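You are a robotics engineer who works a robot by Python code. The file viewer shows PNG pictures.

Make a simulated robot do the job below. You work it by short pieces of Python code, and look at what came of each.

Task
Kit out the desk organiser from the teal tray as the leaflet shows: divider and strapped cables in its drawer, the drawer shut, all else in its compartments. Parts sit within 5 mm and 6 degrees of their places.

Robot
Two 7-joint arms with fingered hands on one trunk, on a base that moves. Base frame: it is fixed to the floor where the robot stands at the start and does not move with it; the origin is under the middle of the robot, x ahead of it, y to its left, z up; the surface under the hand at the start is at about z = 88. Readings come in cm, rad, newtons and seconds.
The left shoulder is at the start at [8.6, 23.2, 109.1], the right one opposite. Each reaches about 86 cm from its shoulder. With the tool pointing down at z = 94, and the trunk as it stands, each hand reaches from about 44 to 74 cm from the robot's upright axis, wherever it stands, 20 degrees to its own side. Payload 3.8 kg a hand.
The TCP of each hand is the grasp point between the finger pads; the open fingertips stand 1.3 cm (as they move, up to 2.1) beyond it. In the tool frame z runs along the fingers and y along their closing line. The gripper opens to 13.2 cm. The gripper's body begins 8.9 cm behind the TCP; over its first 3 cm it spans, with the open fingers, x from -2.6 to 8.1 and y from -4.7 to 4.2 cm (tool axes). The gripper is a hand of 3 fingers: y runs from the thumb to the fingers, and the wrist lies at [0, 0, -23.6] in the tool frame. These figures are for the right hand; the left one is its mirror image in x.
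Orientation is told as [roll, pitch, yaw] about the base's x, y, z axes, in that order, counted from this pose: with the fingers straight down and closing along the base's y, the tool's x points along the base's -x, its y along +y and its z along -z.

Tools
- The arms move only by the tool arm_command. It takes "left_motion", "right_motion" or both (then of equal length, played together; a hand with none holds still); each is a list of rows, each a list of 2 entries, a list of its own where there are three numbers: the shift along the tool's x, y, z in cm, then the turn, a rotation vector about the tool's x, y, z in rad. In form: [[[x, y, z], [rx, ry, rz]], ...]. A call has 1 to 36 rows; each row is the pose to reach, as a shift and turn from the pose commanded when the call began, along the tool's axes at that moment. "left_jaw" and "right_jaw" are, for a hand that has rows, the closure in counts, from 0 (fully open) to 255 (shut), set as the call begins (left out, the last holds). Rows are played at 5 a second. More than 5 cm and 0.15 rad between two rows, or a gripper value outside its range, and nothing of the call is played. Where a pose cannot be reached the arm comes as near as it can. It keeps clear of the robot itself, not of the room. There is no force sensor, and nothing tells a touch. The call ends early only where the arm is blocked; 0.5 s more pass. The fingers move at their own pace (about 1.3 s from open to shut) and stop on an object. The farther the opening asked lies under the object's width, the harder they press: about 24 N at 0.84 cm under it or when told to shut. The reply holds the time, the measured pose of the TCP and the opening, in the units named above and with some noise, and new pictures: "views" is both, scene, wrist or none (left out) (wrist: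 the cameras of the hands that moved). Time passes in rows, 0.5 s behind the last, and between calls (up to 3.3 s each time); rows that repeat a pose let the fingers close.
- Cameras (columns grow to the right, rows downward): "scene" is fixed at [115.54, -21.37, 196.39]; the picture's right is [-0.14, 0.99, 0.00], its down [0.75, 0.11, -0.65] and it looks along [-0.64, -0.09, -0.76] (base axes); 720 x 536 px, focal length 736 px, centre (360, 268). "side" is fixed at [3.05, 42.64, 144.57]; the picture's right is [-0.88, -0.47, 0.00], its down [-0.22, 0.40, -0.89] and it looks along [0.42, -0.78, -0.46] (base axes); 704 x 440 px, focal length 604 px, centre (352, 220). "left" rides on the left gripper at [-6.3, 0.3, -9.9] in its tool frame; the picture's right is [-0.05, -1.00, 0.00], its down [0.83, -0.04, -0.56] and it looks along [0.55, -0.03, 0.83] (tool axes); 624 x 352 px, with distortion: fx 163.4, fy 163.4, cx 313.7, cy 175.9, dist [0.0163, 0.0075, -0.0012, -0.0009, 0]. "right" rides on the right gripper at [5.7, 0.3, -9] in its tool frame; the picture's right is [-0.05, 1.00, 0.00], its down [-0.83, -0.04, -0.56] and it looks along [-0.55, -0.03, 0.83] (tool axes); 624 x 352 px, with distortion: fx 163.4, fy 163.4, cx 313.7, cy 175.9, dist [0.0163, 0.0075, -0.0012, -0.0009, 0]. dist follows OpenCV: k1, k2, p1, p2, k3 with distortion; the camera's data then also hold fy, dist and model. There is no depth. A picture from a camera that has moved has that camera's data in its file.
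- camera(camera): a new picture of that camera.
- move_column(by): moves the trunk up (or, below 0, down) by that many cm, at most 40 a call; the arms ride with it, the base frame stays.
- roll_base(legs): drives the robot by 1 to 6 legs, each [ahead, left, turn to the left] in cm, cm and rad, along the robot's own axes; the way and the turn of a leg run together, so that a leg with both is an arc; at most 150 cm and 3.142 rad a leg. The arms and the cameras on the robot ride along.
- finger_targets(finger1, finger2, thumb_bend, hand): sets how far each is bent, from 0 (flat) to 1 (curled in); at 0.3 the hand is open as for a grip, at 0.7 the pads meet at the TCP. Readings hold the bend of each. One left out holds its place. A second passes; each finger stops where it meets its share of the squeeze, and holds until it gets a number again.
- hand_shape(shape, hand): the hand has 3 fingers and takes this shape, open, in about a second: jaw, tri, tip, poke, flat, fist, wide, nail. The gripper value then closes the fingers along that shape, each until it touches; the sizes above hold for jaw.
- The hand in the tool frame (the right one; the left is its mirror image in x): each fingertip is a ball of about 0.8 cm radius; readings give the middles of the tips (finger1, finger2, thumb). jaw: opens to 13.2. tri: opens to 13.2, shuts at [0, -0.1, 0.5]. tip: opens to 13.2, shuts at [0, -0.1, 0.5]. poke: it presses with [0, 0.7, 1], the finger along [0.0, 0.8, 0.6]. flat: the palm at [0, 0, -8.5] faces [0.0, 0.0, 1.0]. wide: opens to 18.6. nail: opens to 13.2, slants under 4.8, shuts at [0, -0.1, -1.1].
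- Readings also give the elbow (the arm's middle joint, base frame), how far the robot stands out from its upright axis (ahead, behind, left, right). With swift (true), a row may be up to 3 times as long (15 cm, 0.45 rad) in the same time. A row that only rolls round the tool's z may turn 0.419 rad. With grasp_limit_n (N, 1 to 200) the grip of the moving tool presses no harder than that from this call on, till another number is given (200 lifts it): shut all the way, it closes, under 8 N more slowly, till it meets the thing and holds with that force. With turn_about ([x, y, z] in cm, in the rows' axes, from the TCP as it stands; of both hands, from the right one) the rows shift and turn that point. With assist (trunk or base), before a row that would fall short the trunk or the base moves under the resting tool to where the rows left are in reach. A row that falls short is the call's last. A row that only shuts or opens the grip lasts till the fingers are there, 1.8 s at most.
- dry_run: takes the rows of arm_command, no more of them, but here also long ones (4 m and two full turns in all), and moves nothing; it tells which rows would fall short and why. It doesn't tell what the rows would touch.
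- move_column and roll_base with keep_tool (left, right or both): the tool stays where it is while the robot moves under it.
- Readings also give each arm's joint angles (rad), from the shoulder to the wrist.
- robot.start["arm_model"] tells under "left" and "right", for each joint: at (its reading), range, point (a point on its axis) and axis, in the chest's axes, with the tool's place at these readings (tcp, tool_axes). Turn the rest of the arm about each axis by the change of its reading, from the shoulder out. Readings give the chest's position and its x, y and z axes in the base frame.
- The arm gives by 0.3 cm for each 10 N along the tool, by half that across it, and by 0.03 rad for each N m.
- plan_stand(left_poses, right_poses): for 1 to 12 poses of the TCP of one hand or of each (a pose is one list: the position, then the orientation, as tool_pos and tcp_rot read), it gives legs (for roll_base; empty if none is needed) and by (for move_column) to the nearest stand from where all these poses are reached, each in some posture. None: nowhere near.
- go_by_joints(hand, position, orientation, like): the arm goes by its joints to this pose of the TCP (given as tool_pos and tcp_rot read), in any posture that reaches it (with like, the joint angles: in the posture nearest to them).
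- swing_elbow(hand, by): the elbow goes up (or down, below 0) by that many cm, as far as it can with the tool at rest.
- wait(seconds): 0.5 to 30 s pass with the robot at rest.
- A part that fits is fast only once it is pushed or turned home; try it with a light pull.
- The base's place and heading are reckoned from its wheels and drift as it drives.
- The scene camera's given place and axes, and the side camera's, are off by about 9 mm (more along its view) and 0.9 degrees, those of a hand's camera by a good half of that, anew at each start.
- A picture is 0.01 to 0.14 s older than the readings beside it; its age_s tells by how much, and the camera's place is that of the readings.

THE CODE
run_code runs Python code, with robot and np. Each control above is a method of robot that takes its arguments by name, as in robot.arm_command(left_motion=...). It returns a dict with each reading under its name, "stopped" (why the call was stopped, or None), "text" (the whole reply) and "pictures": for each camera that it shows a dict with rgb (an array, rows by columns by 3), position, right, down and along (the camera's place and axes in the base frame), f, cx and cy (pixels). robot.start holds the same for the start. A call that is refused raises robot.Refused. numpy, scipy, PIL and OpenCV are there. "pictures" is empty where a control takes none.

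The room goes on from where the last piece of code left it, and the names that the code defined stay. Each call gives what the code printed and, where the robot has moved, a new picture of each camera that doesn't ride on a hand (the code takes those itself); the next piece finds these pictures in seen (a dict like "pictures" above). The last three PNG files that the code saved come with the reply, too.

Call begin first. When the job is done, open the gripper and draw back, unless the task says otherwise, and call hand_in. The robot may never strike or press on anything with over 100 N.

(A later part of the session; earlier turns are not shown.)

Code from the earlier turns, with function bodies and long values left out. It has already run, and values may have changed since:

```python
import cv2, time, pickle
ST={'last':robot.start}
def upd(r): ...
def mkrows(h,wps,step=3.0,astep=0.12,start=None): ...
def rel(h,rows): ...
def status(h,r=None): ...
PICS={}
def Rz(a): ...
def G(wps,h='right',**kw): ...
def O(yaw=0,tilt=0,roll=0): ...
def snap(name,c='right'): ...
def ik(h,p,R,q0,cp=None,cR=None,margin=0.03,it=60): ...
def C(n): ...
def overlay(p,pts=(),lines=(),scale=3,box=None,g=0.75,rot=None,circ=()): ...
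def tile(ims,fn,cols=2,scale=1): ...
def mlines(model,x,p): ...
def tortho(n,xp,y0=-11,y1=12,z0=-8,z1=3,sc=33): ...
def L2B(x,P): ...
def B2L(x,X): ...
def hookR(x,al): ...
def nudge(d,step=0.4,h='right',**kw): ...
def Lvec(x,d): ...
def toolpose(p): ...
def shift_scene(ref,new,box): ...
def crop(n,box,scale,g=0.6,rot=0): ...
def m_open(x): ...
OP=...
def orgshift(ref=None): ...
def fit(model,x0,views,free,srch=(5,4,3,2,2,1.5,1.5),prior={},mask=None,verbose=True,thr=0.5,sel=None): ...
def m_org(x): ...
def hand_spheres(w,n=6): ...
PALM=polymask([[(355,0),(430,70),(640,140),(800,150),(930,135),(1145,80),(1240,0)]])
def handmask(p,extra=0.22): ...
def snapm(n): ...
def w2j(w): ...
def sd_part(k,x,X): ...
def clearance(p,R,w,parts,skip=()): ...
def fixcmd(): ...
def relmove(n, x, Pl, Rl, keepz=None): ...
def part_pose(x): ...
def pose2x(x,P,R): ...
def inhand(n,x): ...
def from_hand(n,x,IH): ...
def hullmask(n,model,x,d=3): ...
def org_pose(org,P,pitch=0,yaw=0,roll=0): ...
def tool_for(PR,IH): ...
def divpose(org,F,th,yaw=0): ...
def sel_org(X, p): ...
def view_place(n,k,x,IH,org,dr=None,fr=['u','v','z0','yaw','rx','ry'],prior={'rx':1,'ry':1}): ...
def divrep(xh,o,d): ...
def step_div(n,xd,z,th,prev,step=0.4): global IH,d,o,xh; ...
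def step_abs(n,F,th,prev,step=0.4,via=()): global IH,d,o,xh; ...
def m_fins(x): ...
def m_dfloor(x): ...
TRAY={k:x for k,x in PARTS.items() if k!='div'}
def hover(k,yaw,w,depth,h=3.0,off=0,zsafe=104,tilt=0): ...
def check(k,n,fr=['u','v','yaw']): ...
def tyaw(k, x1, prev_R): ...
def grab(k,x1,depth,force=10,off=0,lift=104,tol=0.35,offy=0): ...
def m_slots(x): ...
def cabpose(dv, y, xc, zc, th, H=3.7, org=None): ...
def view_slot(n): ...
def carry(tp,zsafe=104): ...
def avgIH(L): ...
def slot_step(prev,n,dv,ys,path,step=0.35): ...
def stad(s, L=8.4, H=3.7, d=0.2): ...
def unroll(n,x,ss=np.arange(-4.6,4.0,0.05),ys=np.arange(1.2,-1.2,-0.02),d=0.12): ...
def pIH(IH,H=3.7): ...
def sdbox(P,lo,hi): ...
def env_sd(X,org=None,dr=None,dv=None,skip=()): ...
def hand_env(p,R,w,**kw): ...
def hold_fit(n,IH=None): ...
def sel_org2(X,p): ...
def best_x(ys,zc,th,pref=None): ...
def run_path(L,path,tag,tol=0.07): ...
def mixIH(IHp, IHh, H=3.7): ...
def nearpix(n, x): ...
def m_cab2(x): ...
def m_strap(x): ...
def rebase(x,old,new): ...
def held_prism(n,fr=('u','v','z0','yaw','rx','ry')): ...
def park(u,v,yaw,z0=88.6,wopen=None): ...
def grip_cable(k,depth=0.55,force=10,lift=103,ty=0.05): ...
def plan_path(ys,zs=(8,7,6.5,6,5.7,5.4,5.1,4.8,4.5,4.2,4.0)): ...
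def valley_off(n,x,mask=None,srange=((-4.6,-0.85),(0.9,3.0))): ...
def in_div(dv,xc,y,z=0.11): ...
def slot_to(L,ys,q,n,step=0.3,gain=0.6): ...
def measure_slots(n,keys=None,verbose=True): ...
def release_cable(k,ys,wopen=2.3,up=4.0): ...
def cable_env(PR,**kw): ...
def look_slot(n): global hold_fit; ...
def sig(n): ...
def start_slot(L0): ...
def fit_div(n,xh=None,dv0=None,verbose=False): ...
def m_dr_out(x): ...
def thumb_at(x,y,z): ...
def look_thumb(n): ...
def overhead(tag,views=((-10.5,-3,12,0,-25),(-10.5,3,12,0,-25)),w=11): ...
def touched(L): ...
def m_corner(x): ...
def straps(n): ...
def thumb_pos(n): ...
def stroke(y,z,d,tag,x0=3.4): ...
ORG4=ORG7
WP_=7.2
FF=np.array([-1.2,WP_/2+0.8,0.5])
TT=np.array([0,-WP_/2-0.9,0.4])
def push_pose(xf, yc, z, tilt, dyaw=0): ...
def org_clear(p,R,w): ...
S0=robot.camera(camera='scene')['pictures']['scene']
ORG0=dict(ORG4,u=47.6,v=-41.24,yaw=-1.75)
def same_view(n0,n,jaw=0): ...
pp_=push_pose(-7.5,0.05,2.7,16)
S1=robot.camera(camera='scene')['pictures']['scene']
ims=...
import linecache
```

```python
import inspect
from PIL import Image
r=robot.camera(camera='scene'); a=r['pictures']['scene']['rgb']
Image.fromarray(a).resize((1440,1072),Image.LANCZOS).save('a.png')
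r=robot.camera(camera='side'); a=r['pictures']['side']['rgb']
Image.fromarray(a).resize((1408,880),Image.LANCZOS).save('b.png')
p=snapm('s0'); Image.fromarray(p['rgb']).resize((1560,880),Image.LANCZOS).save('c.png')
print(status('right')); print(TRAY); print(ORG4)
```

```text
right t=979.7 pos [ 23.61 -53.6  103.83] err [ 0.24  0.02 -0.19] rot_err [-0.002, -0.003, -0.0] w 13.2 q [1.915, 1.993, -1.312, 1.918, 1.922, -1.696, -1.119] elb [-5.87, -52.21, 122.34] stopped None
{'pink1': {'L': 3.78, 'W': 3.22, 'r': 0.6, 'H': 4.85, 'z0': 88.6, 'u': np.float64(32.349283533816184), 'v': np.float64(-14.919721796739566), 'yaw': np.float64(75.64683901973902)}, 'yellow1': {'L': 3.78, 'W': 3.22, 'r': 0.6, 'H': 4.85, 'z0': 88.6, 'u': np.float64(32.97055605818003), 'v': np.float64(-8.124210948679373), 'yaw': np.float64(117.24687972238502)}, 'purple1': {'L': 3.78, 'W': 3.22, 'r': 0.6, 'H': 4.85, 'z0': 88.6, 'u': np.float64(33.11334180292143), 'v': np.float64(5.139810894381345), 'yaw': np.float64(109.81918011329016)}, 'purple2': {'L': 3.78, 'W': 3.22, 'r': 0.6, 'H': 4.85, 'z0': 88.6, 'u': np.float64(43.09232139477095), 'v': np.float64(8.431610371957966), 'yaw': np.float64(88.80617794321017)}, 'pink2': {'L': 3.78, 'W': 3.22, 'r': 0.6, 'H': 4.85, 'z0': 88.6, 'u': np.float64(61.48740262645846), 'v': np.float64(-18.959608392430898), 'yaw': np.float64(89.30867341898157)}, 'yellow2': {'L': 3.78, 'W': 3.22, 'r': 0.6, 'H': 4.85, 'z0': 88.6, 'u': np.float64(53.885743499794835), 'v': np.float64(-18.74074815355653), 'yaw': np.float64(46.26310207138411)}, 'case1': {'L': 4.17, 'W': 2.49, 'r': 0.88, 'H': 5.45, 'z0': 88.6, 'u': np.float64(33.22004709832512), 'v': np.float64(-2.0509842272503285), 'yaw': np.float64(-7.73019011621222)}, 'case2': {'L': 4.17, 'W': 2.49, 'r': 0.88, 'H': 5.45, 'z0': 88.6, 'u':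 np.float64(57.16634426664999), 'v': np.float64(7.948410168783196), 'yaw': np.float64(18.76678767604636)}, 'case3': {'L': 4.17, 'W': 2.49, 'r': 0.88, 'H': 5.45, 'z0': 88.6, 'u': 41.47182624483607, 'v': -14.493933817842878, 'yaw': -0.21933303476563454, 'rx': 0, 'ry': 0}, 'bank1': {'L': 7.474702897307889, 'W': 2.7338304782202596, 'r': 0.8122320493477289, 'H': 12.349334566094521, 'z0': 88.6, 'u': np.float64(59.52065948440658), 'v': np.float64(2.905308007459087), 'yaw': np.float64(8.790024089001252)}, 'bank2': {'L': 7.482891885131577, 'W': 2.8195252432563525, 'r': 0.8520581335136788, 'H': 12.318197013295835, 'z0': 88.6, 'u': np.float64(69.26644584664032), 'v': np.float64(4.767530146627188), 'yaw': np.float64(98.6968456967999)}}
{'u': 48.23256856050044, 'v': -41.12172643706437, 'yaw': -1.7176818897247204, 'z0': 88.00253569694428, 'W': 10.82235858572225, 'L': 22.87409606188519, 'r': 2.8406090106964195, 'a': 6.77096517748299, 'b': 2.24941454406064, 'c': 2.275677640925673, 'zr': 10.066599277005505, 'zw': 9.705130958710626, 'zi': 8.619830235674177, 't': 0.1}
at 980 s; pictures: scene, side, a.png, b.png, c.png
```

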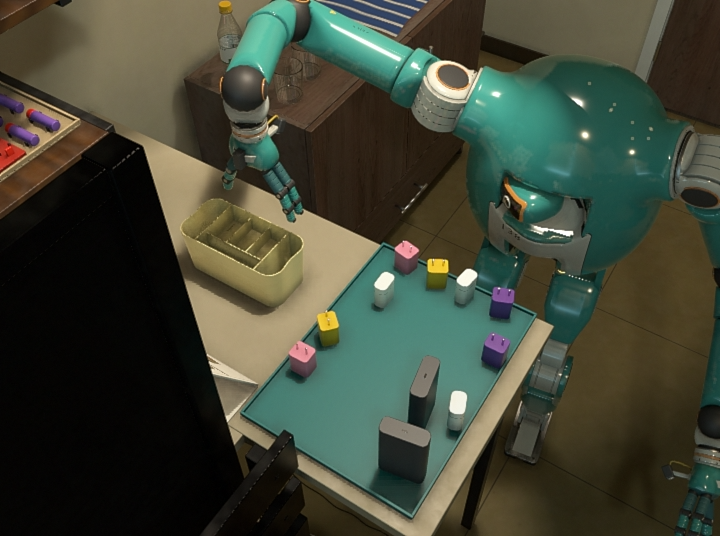

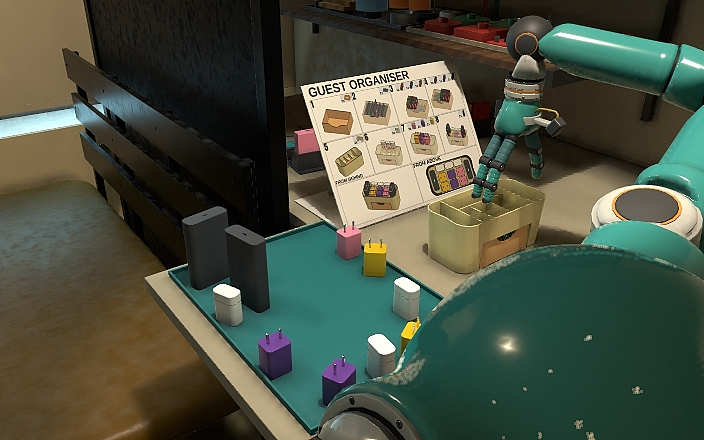

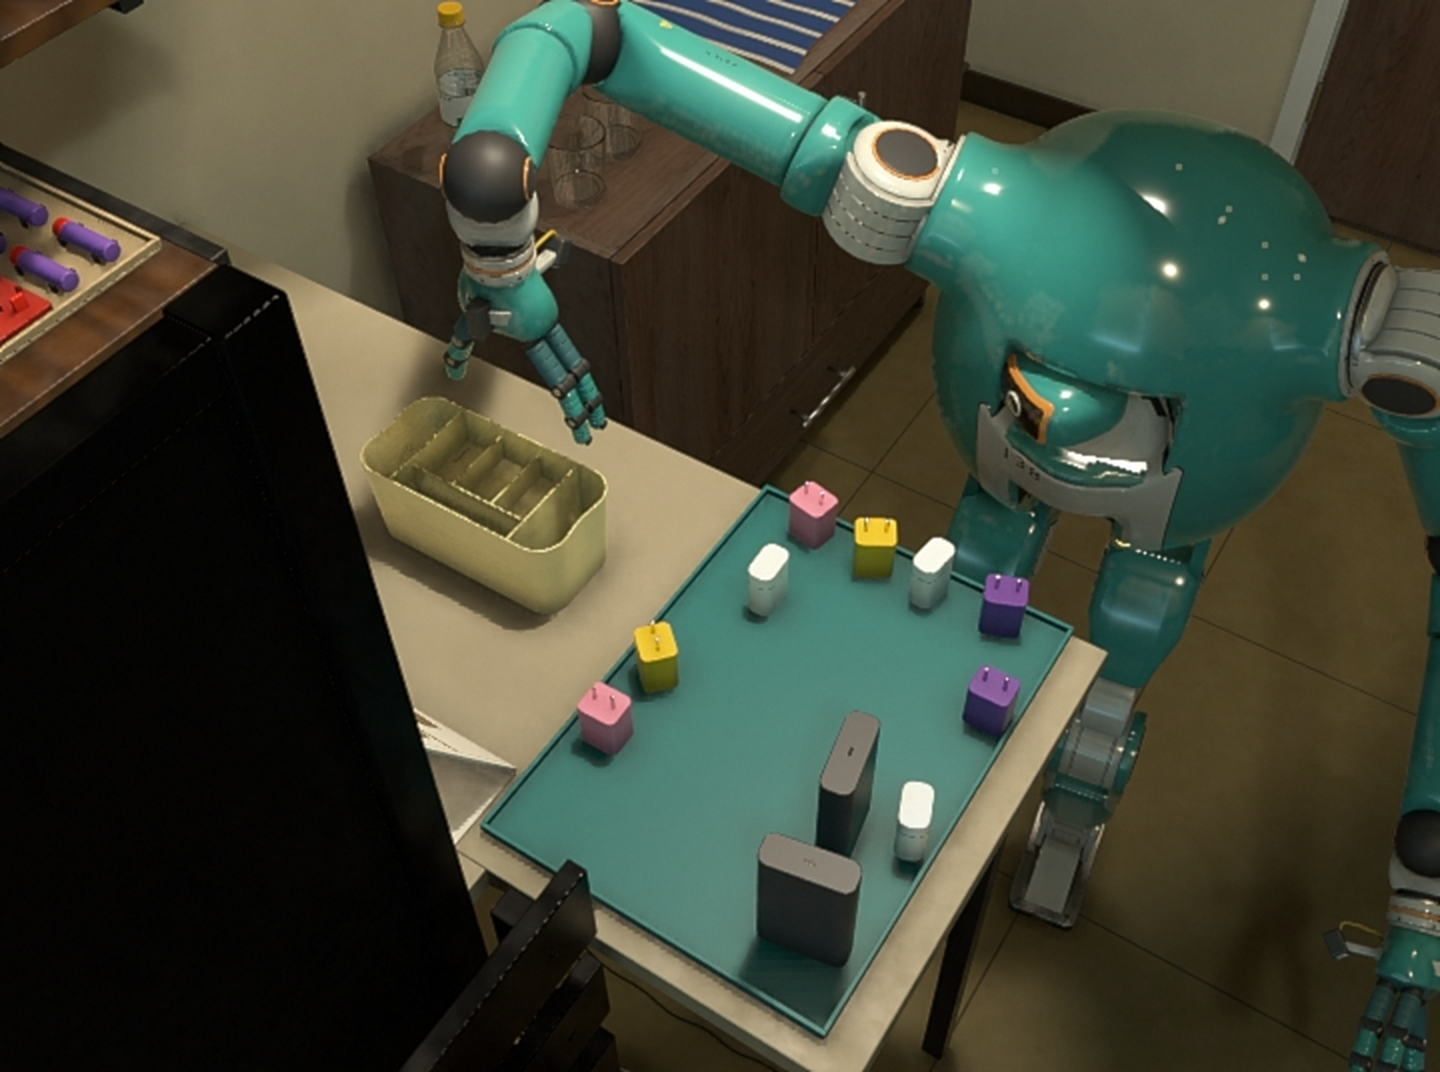

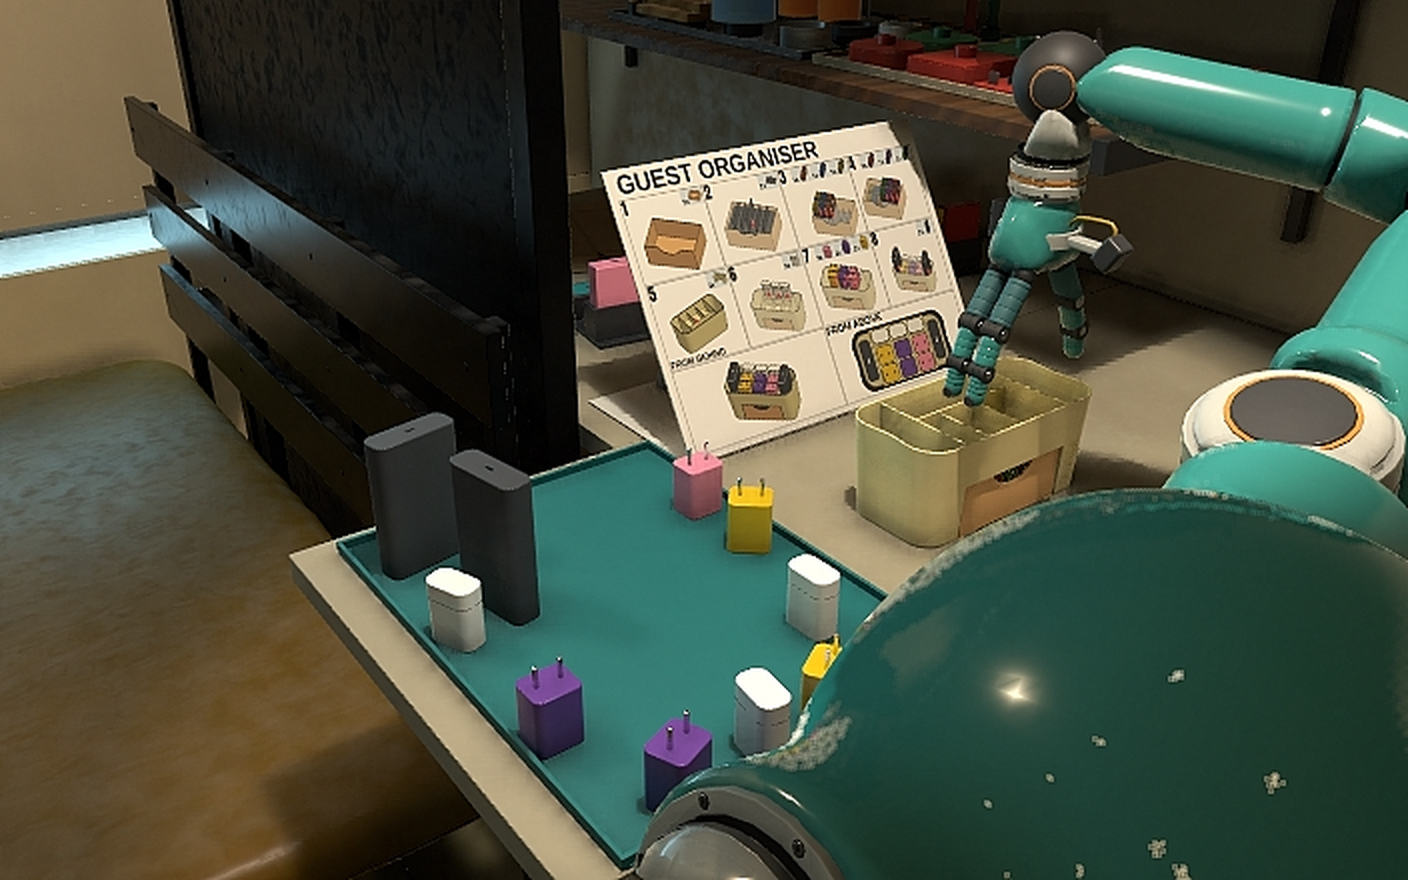

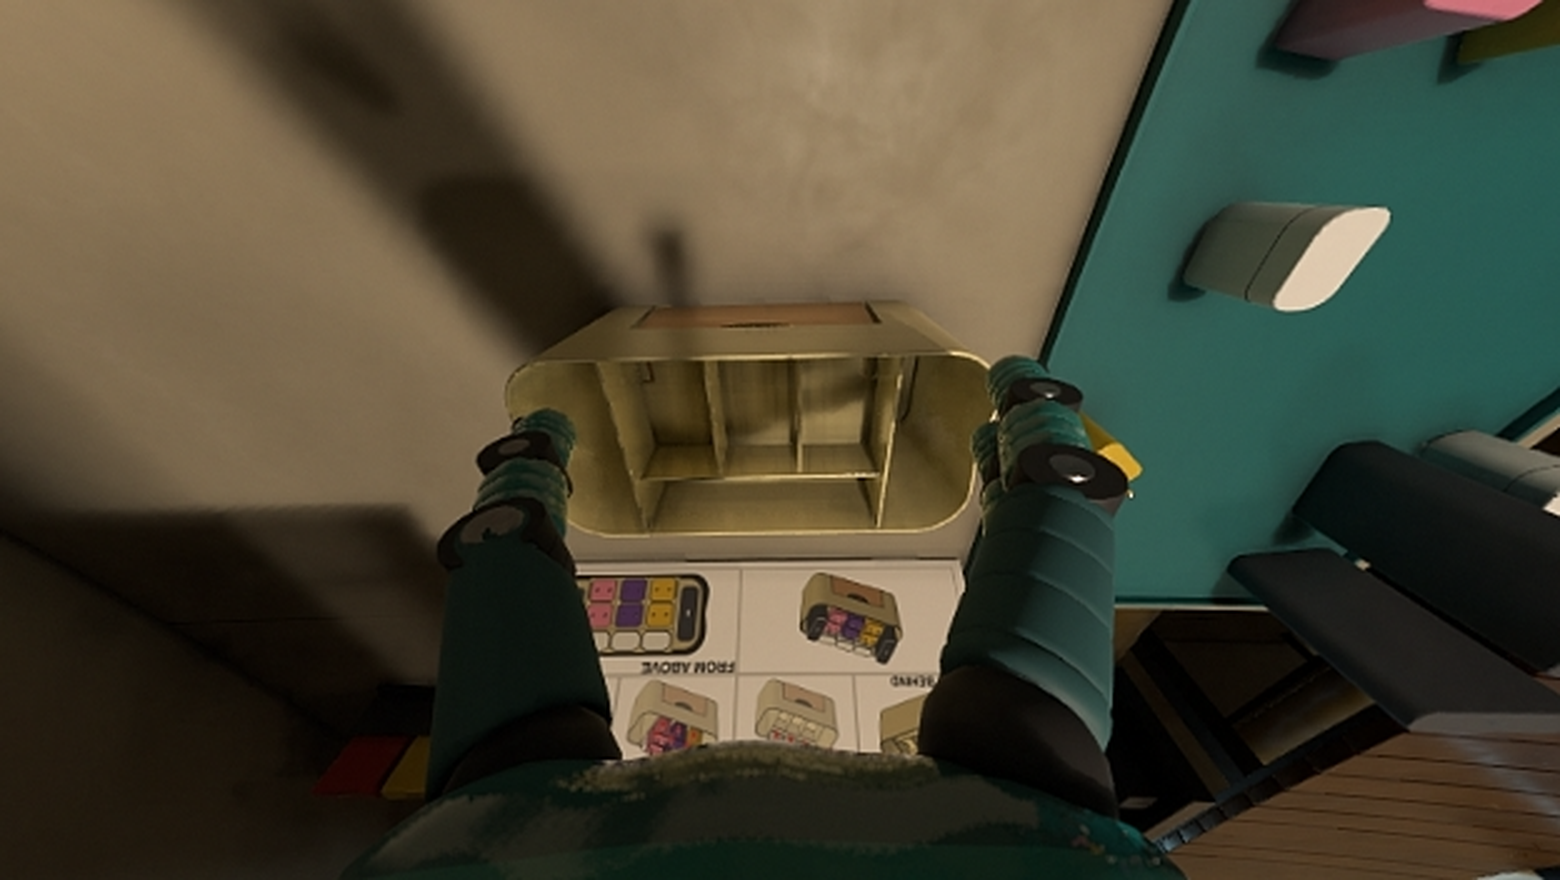

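```python
ims=[crop(n,(150,60,450,330),1.8) for n in ['fb0.45','fb0.60','fb0.70','fb0.85','fb1.00','h3']]
tile(ims,'a.png',cols=3)
ims=[crop(n,(140,40,480,330),2.3) for n in ['d1','d1p','k1','k3']]
tile(ims,'b.png',cols=2)
for n in ['fb0.00','fb0.15','fb0.30','fb0.45','fb0.60','fb0.70','fb0.85','fb1.00']:
    print(n,PICS[n]['st']['right_fingertips'],PICS[n]['st']['right_bend'])
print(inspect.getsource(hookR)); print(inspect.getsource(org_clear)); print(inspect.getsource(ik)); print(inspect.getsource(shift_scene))
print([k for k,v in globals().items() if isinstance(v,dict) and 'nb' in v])
```

```text
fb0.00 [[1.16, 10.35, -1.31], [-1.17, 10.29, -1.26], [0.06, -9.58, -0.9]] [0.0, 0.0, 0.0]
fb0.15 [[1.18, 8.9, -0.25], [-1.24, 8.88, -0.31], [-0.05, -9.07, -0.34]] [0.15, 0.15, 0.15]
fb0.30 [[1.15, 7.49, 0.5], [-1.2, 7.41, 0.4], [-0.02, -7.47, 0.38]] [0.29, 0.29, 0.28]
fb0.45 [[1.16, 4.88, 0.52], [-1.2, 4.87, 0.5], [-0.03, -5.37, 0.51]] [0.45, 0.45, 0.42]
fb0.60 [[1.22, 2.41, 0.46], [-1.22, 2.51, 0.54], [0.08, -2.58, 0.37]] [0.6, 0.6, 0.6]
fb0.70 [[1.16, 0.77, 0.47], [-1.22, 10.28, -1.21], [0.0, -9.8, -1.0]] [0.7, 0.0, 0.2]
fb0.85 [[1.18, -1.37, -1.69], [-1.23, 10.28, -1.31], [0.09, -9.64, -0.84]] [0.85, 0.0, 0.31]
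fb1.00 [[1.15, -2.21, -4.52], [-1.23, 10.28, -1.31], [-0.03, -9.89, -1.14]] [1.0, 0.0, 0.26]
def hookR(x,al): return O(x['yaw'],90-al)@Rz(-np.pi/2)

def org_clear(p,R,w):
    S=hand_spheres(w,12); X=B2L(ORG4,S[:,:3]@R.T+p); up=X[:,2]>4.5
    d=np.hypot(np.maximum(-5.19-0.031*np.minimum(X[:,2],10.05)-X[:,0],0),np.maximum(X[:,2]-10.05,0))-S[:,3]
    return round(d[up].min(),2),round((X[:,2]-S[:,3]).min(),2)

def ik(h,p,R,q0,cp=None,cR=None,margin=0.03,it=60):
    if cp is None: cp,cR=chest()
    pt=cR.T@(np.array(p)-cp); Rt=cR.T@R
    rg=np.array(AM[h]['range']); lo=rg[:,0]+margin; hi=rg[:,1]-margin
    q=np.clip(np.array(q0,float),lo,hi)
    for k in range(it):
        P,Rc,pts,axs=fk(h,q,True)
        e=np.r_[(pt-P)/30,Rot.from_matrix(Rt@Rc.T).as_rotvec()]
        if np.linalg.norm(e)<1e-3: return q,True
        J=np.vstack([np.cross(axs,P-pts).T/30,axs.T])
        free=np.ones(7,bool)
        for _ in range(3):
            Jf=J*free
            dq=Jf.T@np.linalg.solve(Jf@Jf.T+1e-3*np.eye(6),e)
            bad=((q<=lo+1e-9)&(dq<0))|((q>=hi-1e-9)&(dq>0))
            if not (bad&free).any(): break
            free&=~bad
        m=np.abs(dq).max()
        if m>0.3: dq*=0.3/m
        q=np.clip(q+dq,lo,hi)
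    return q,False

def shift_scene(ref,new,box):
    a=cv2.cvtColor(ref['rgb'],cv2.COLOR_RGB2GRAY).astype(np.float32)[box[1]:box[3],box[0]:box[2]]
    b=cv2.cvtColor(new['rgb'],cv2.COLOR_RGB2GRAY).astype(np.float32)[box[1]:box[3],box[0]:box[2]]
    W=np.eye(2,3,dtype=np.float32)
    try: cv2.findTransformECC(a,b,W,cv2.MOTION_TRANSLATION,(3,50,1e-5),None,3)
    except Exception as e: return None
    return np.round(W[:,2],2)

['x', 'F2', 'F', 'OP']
at 980 s; pictures: a.png, b.png
```

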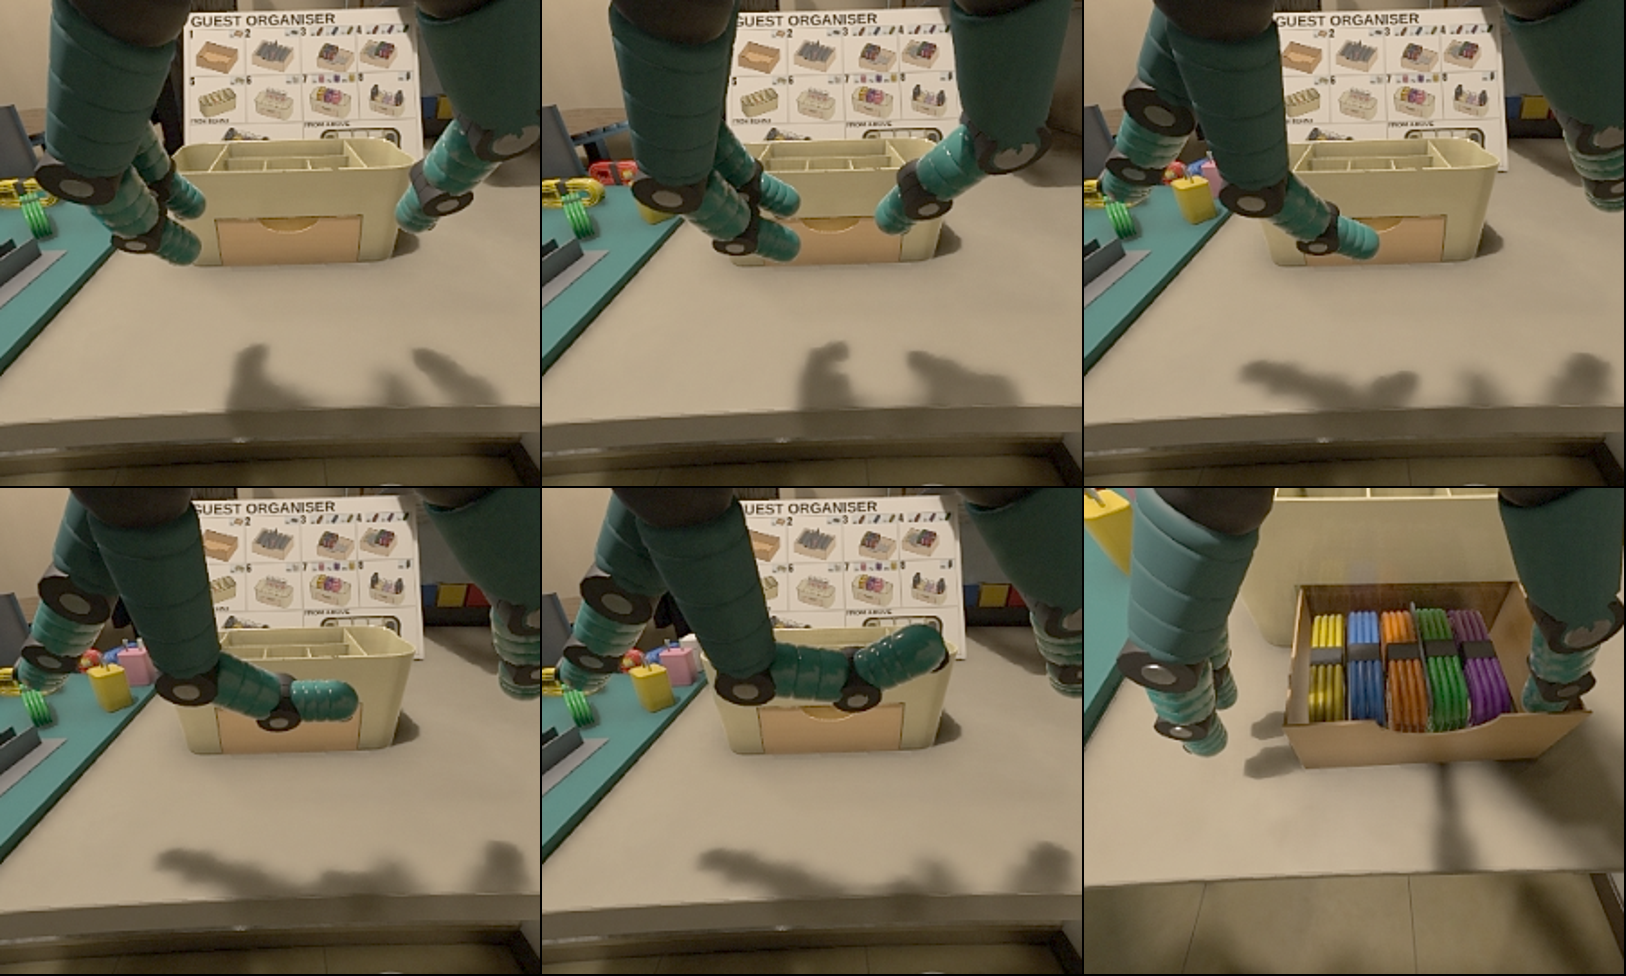

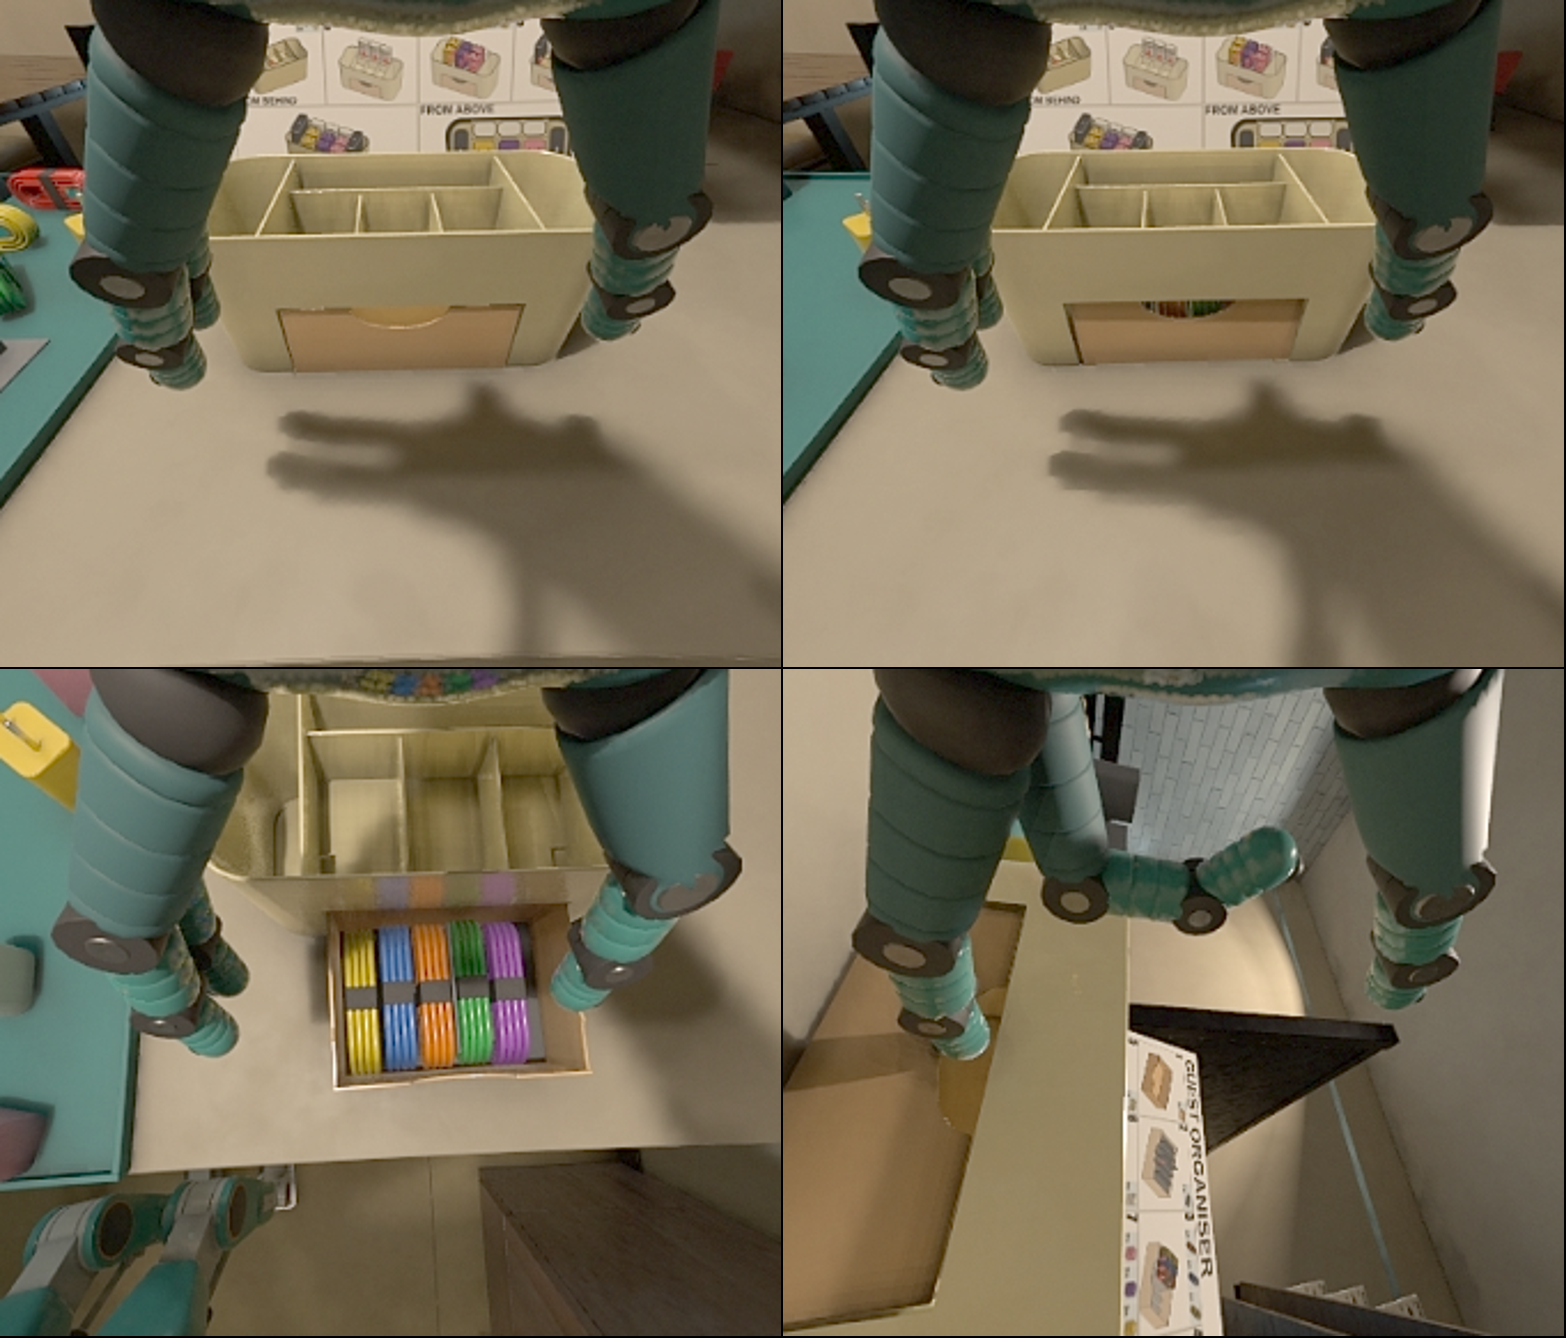

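```python
print(OP)
fixcmd()
T07=np.array([1.17,0.77,0.47])
def hk(P,beta,dy=0,tip=T07,org=None):
    org=org or ORG4
    R=O(org['yaw']+dy,beta)@Rz(-np.pi/2); return (L2B(org,P)-R@tip,R)
for beta in (30,35,38,42,48):
  for dy in (0,-15,-25):
    a=hk([-9,0,16],0); b=hk([-8.5,0,8],beta,dy); c=hk([-8,0,4.7],beta,dy); d=hk([-5,0,4.7],beta,dy)
    rows=mkrows('right',[a,b,c,d],4.9,0.149)
    r=robot.dry_run(right_motion=rel('right',rows))
    print(beta,dy,len(rows),r['text'].split('\n')[0][:230])
```

```text
{'u': 47.75, 'v': -41.27, 'yaw': -1.85, 'z0': 87.85, 'W': 10.80676187136615, 'L': 22.79175731086143, 'r': 2.75179227624167, 'a': 6.771595729987096, 'b': 2.2699374897780413, 'c': 2.2776770933245722, 'zr': 10.05252181583922, 'zw': 9.723288790985785, 'zi': 8.49767542200589, 'xf': -5.193752489335937, 'sl': 0.03733684377165397, 'dw': 13.49416129851061, 'dh': 5.546018556713593, 'zb': 0.03622833973226309, 'nw': 6.058432566785338, 'nd': 1.9424160840189124, 'y0': 0.11102395176138877, 'rec': 0.42, 'nb': 3.868075489965178, 'tp': -0.002391613646890727}
30 0 17 every row is in reach
30 -15 17 every row is in reach
30 -25 18 every row is in reach
35 0 18 every row is in reach
35 -15 18 right hand would fall short: row 16, 17 (row 16: joint 4 at its end (1 is at the shoulder); short by 0.7 cm and 0.07 rad; another posture of the arm reaches the last pose; with assist the robot looks for a place from which the row
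35 -25 19 right hand would fall short: row 17, 18 (row 17: joint 4 at its end (1 is at the shoulder); short by 1.1 cm and 0.105 rad; another posture of the arm reaches the last pose; with assist the robot looks for a place from which the ro
38 0 18 every row is in reach
38 -15 18 right hand would fall short: row 16, 17 (row 16: joint 4 at its end (1 is at the shoulder); short by 1.3 cm and 0.122 rad; another posture of the arm reaches the last pose; with assist the robot looks for a place from which the ro
38 -25 19 right hand would fall short: row 17, 18 (row 17: joint 4 at its end (1 is at the shoulder); short by 1.5 cm and 0.157 rad; another posture of the arm reaches the last pose; with assist the robot looks for a place from which the ro
42 0 18 right hand would fall short: row 16, 17 (row 16: joint 2, 4 at its end (1 is at the shoulder); short by 0.8 cm and 0.07 rad; another posture of the arm reaches the last pose; with assist the robot looks for a place from which the 
42 -15 19 right hand would fall short: row 16, 17, 18, 19 (row 16: joint 4 at its end (1 is at the shoulder); short by 0.5 cm and 0.052 rad; another posture of the arm reaches the last pose; with assist the robot looks for a place from whic
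42 -25 19 right hand would fall short: row 16, 17, 18, 19 (row 16: joint 4 at its end (1 is at the shoulder); short by 0.7 cm and 0.087 rad; another posture of the arm reaches the last pose; with assist the robot looks for a place from whic
48 0 19 right hand would fall short: row 16, 17, 18 (row 16: joint 2, 4 at its end (1 is at the shoulder); short by 0.4 cm and 0.052 rad; another posture of the arm reaches the last pose; with assist the robot looks for a place from which
48 -15 19 right hand would fall short: row 16, 17, 18, 19 (row 16: joint 4 at its end (1 is at the shoulder); short by 1.2 cm and 0.157 rad; another posture of the arm reaches the last pose; with assist the robot looks for a place from whic
48 -25 20 right hand would fall short: row 16, 17, 18, 19, 20 (row 16: joint 4 at its end (1 is at the shoulder); short by 0.5 cm and 0.07 rad; the last pose is in reach with the trunk moved by 5.0 cm; with assist the robot looks for a plac
at 980 s; pictures: scene, side
```

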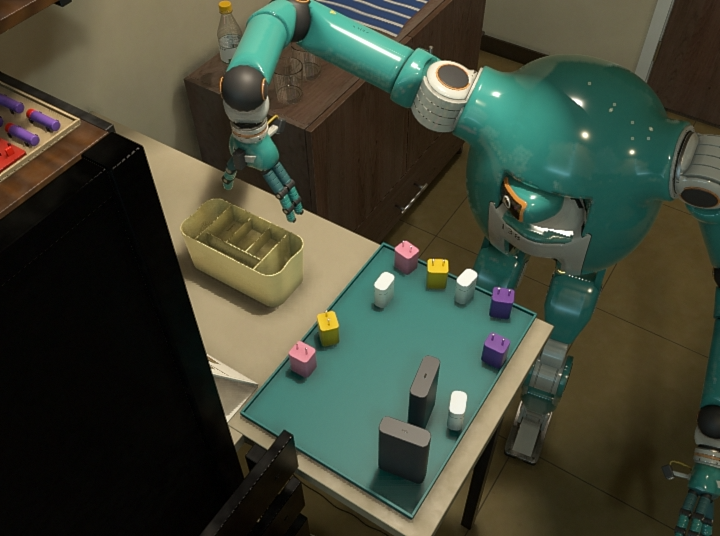

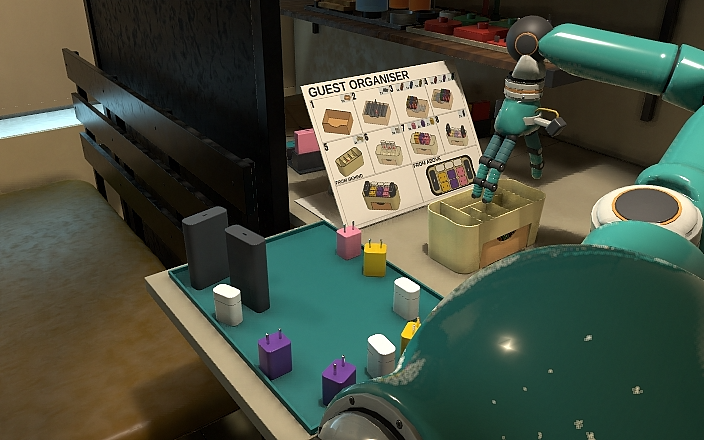

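```python
REF1=robot.camera(camera='scene')['pictures']['scene']
fixcmd()
G([hk([-9,0,17],0)],quiet=True)
r=upd(robot.finger_targets(finger1=0.7,finger2=0.5,thumb_bend=0.0,hand='right')); print(r['right_fingertips'],r['right_bend'])
r=upd(robot.wait(seconds=1)); print(r['right_fingertips'],r['right_bend'])
fixcmd()
G([hk([-9,0,12],36),hk([-8.5,0,7],36)],step=1.5,astep=0.08)
print(ST['last']['right_fingertips'])
snap('n0'); crop('n0',(0,0,624,352),2.5).save('a.png')
```

```text
[[1.14, 5.14, 1.08], [-1.18, 6.13, 0.78], [0.01, -9.76, -0.91]] [0.43, 0.37, 0.24]
[[1.19, 2.53, 1.13], [-1.21, 5.23, 0.82], [0.01, -9.76, -0.91]] [0.58, 0.42, 0.28]
right t=987.6 pos [ 21.02 -52.32  95.59] err [ 0.06  0.09 -0.25] rot_err [-0.0, -0.003, -0.006] w 9.72 q [1.897, 2.524, -1.728, 2.513, 1.328, -0.799, -2.498] elb [-20.83, -43.9, 120.88] stopped None
[[1.21, 0.81, 0.55], [-1.19, 4.14, 0.53], [-0.04, -10.26, -1.29]]
at 988 s; pictures: scene, side, a.png
```

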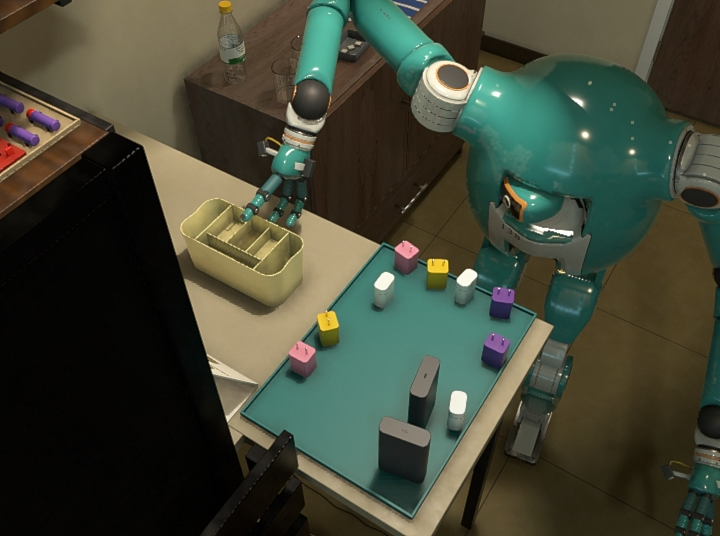

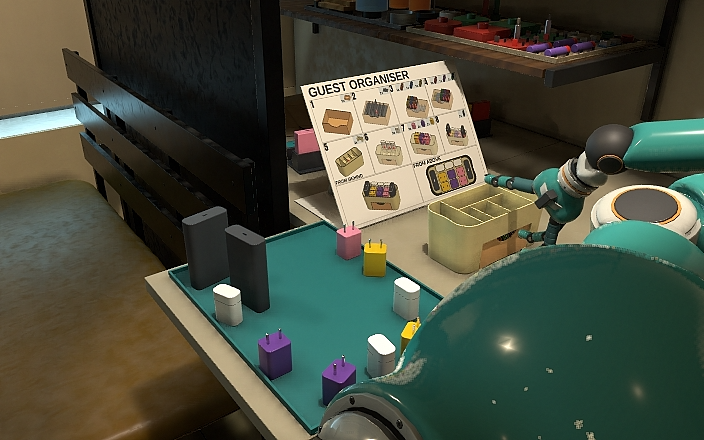

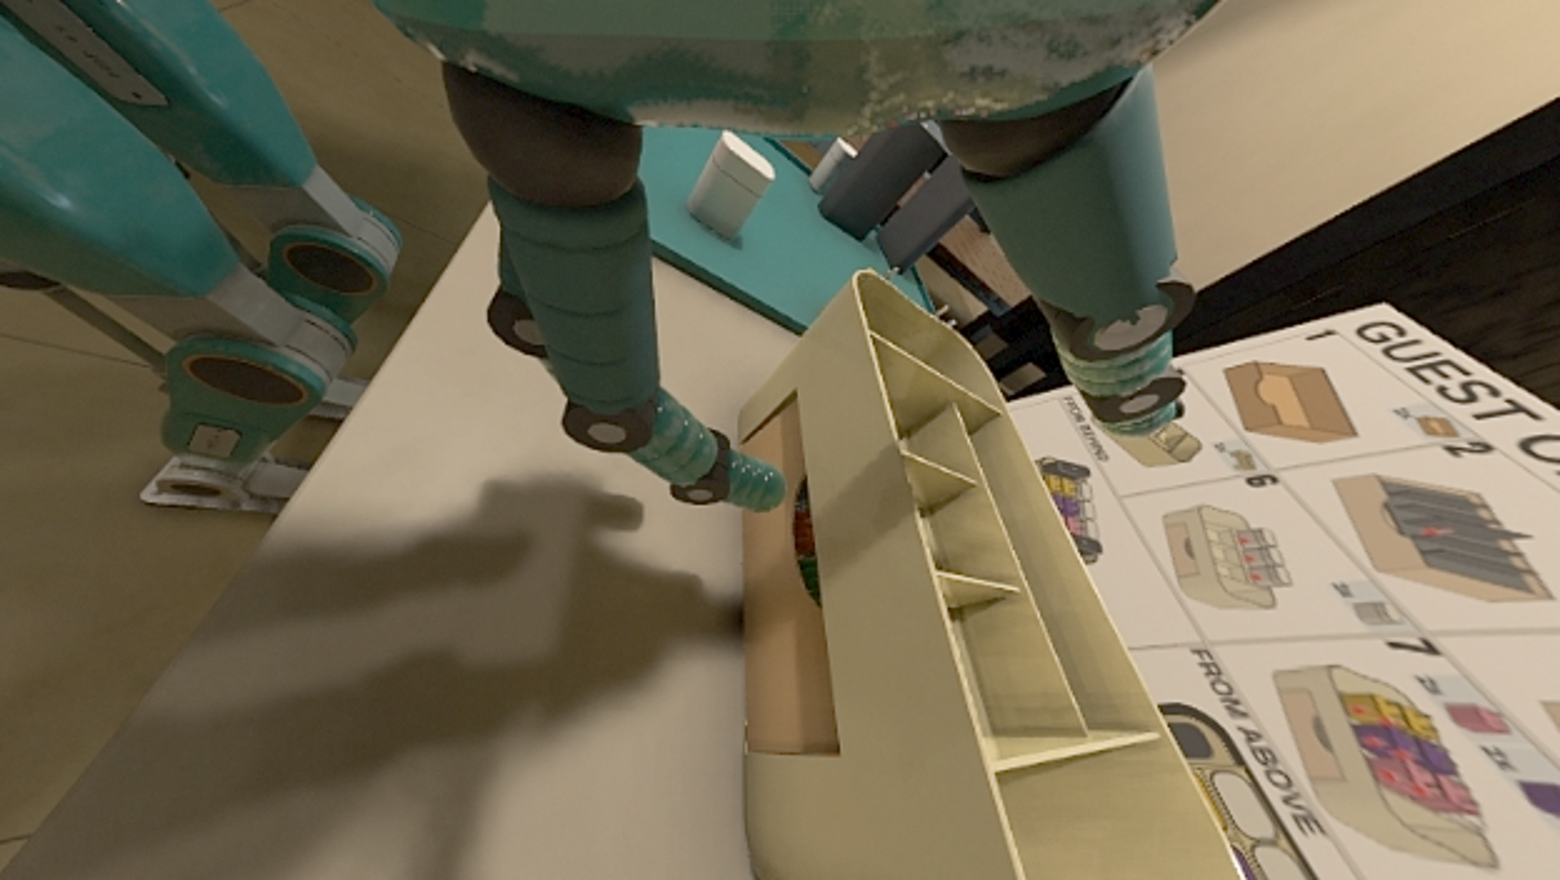

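```python
def mask_bent(p,bends=None):
    # hand mask for finger_targets posture: use teal colour near the hand + palm
    hsv=cv2.cvtColor(p['rgb'],cv2.COLOR_RGB2HSV); m=((hsv[...,0]>70)&(hsv[...,0]<105)&(hsv[...,1]>50))
    m=cv2.dilate(m.astype(np.uint8),np.ones((7,7)))>0
    return m|PALM
def m_of(x):
    P1,_,l1=m_org(x); P2,_,l2=m_open(x); n=len(P1)
    return np.vstack([P1,P2]),False,l1+[[i+n for i in l] for j,l in enumerate(l2) if j!=1]
def m_of2(x):
    P,h,l=m_of(x); return P,h,l[:-1]
OF=dict(ORG4,**{k:OP[k] for k in('xf','sl','dw','dh','nw','nd','nb','tp')},y0=0.05,rec=0.3)
def sel_of(X,p):
    return sel_org2(X,p)
fixcmd()
G([hk([-7.5,0,5.0],36)],step=0.7)
p=snap('n1'); p['mask']=mask_bent(p)
for n in ('n0','n1'):
    PICS[n]['mask']=mask_bent(PICS[n])
    o=fit(m_of2,OF,[n],['u','v','z0','yaw','rx','ry'],srch=(4,3,2,1.5,1.2,1),sel=sel_of,prior={'rx':0.5,'ry':0.5,'yaw':0.5,'z0':0.3})
    P0,R=toolpose(n); t=np.array(PICS[n]['st']['right_fingertips'][0]); print(n,t,'tip in org',B2L(o,P0+R@t),'nominal',B2L(ORG4,P0+R@t))
overlay(C('n1'),lines=mlines(m_of,o,C('n1')),circ=[(P0+R@t,0.8)],scale=5,box=(220,80,500,352)).save('a.png')
crop('n1',(260,130,380,280),8).save('b.png')
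```

```text
right t=989.3 pos [ 22.09 -52.82  93.65] err [ 0.23  0.02 -0.19] rot_err [0.001, -0.002, -0.004] w 9.72 q [1.878, 2.459, -1.798, 2.491, 1.215, -0.745, -2.414] elb [-19.32, -45.41, 121.3] stopped None
{'u': 48.5, 'v': -40.99, 'z0': 87.84, 'yaw': -1.42, 'rx': 0.17, 'ry': -0.48} n 1055 med 0.23 sd [0.02 0.01 0.01 0.12 0.07 0.06]
n0 [1.21 0.81 0.55] tip in org [-8.57  0.06  7.05] nominal [-8.36  0.13  6.82]
{'u': 48.5, 'v': -40.88, 'z0': 87.78, 'yaw': -1.04, 'rx': 0.5, 'ry': -0.09} n 990 med 0.31 sd [0.02 0.01 0.01 0.12 0.06 0.05]
n1 [1.21 0.81 0.55] tip in org [-7.58  0.08  4.95] nominal [-7.33  0.19  4.72]
at 990 s; pictures: scene, side, a.png, b.png
```

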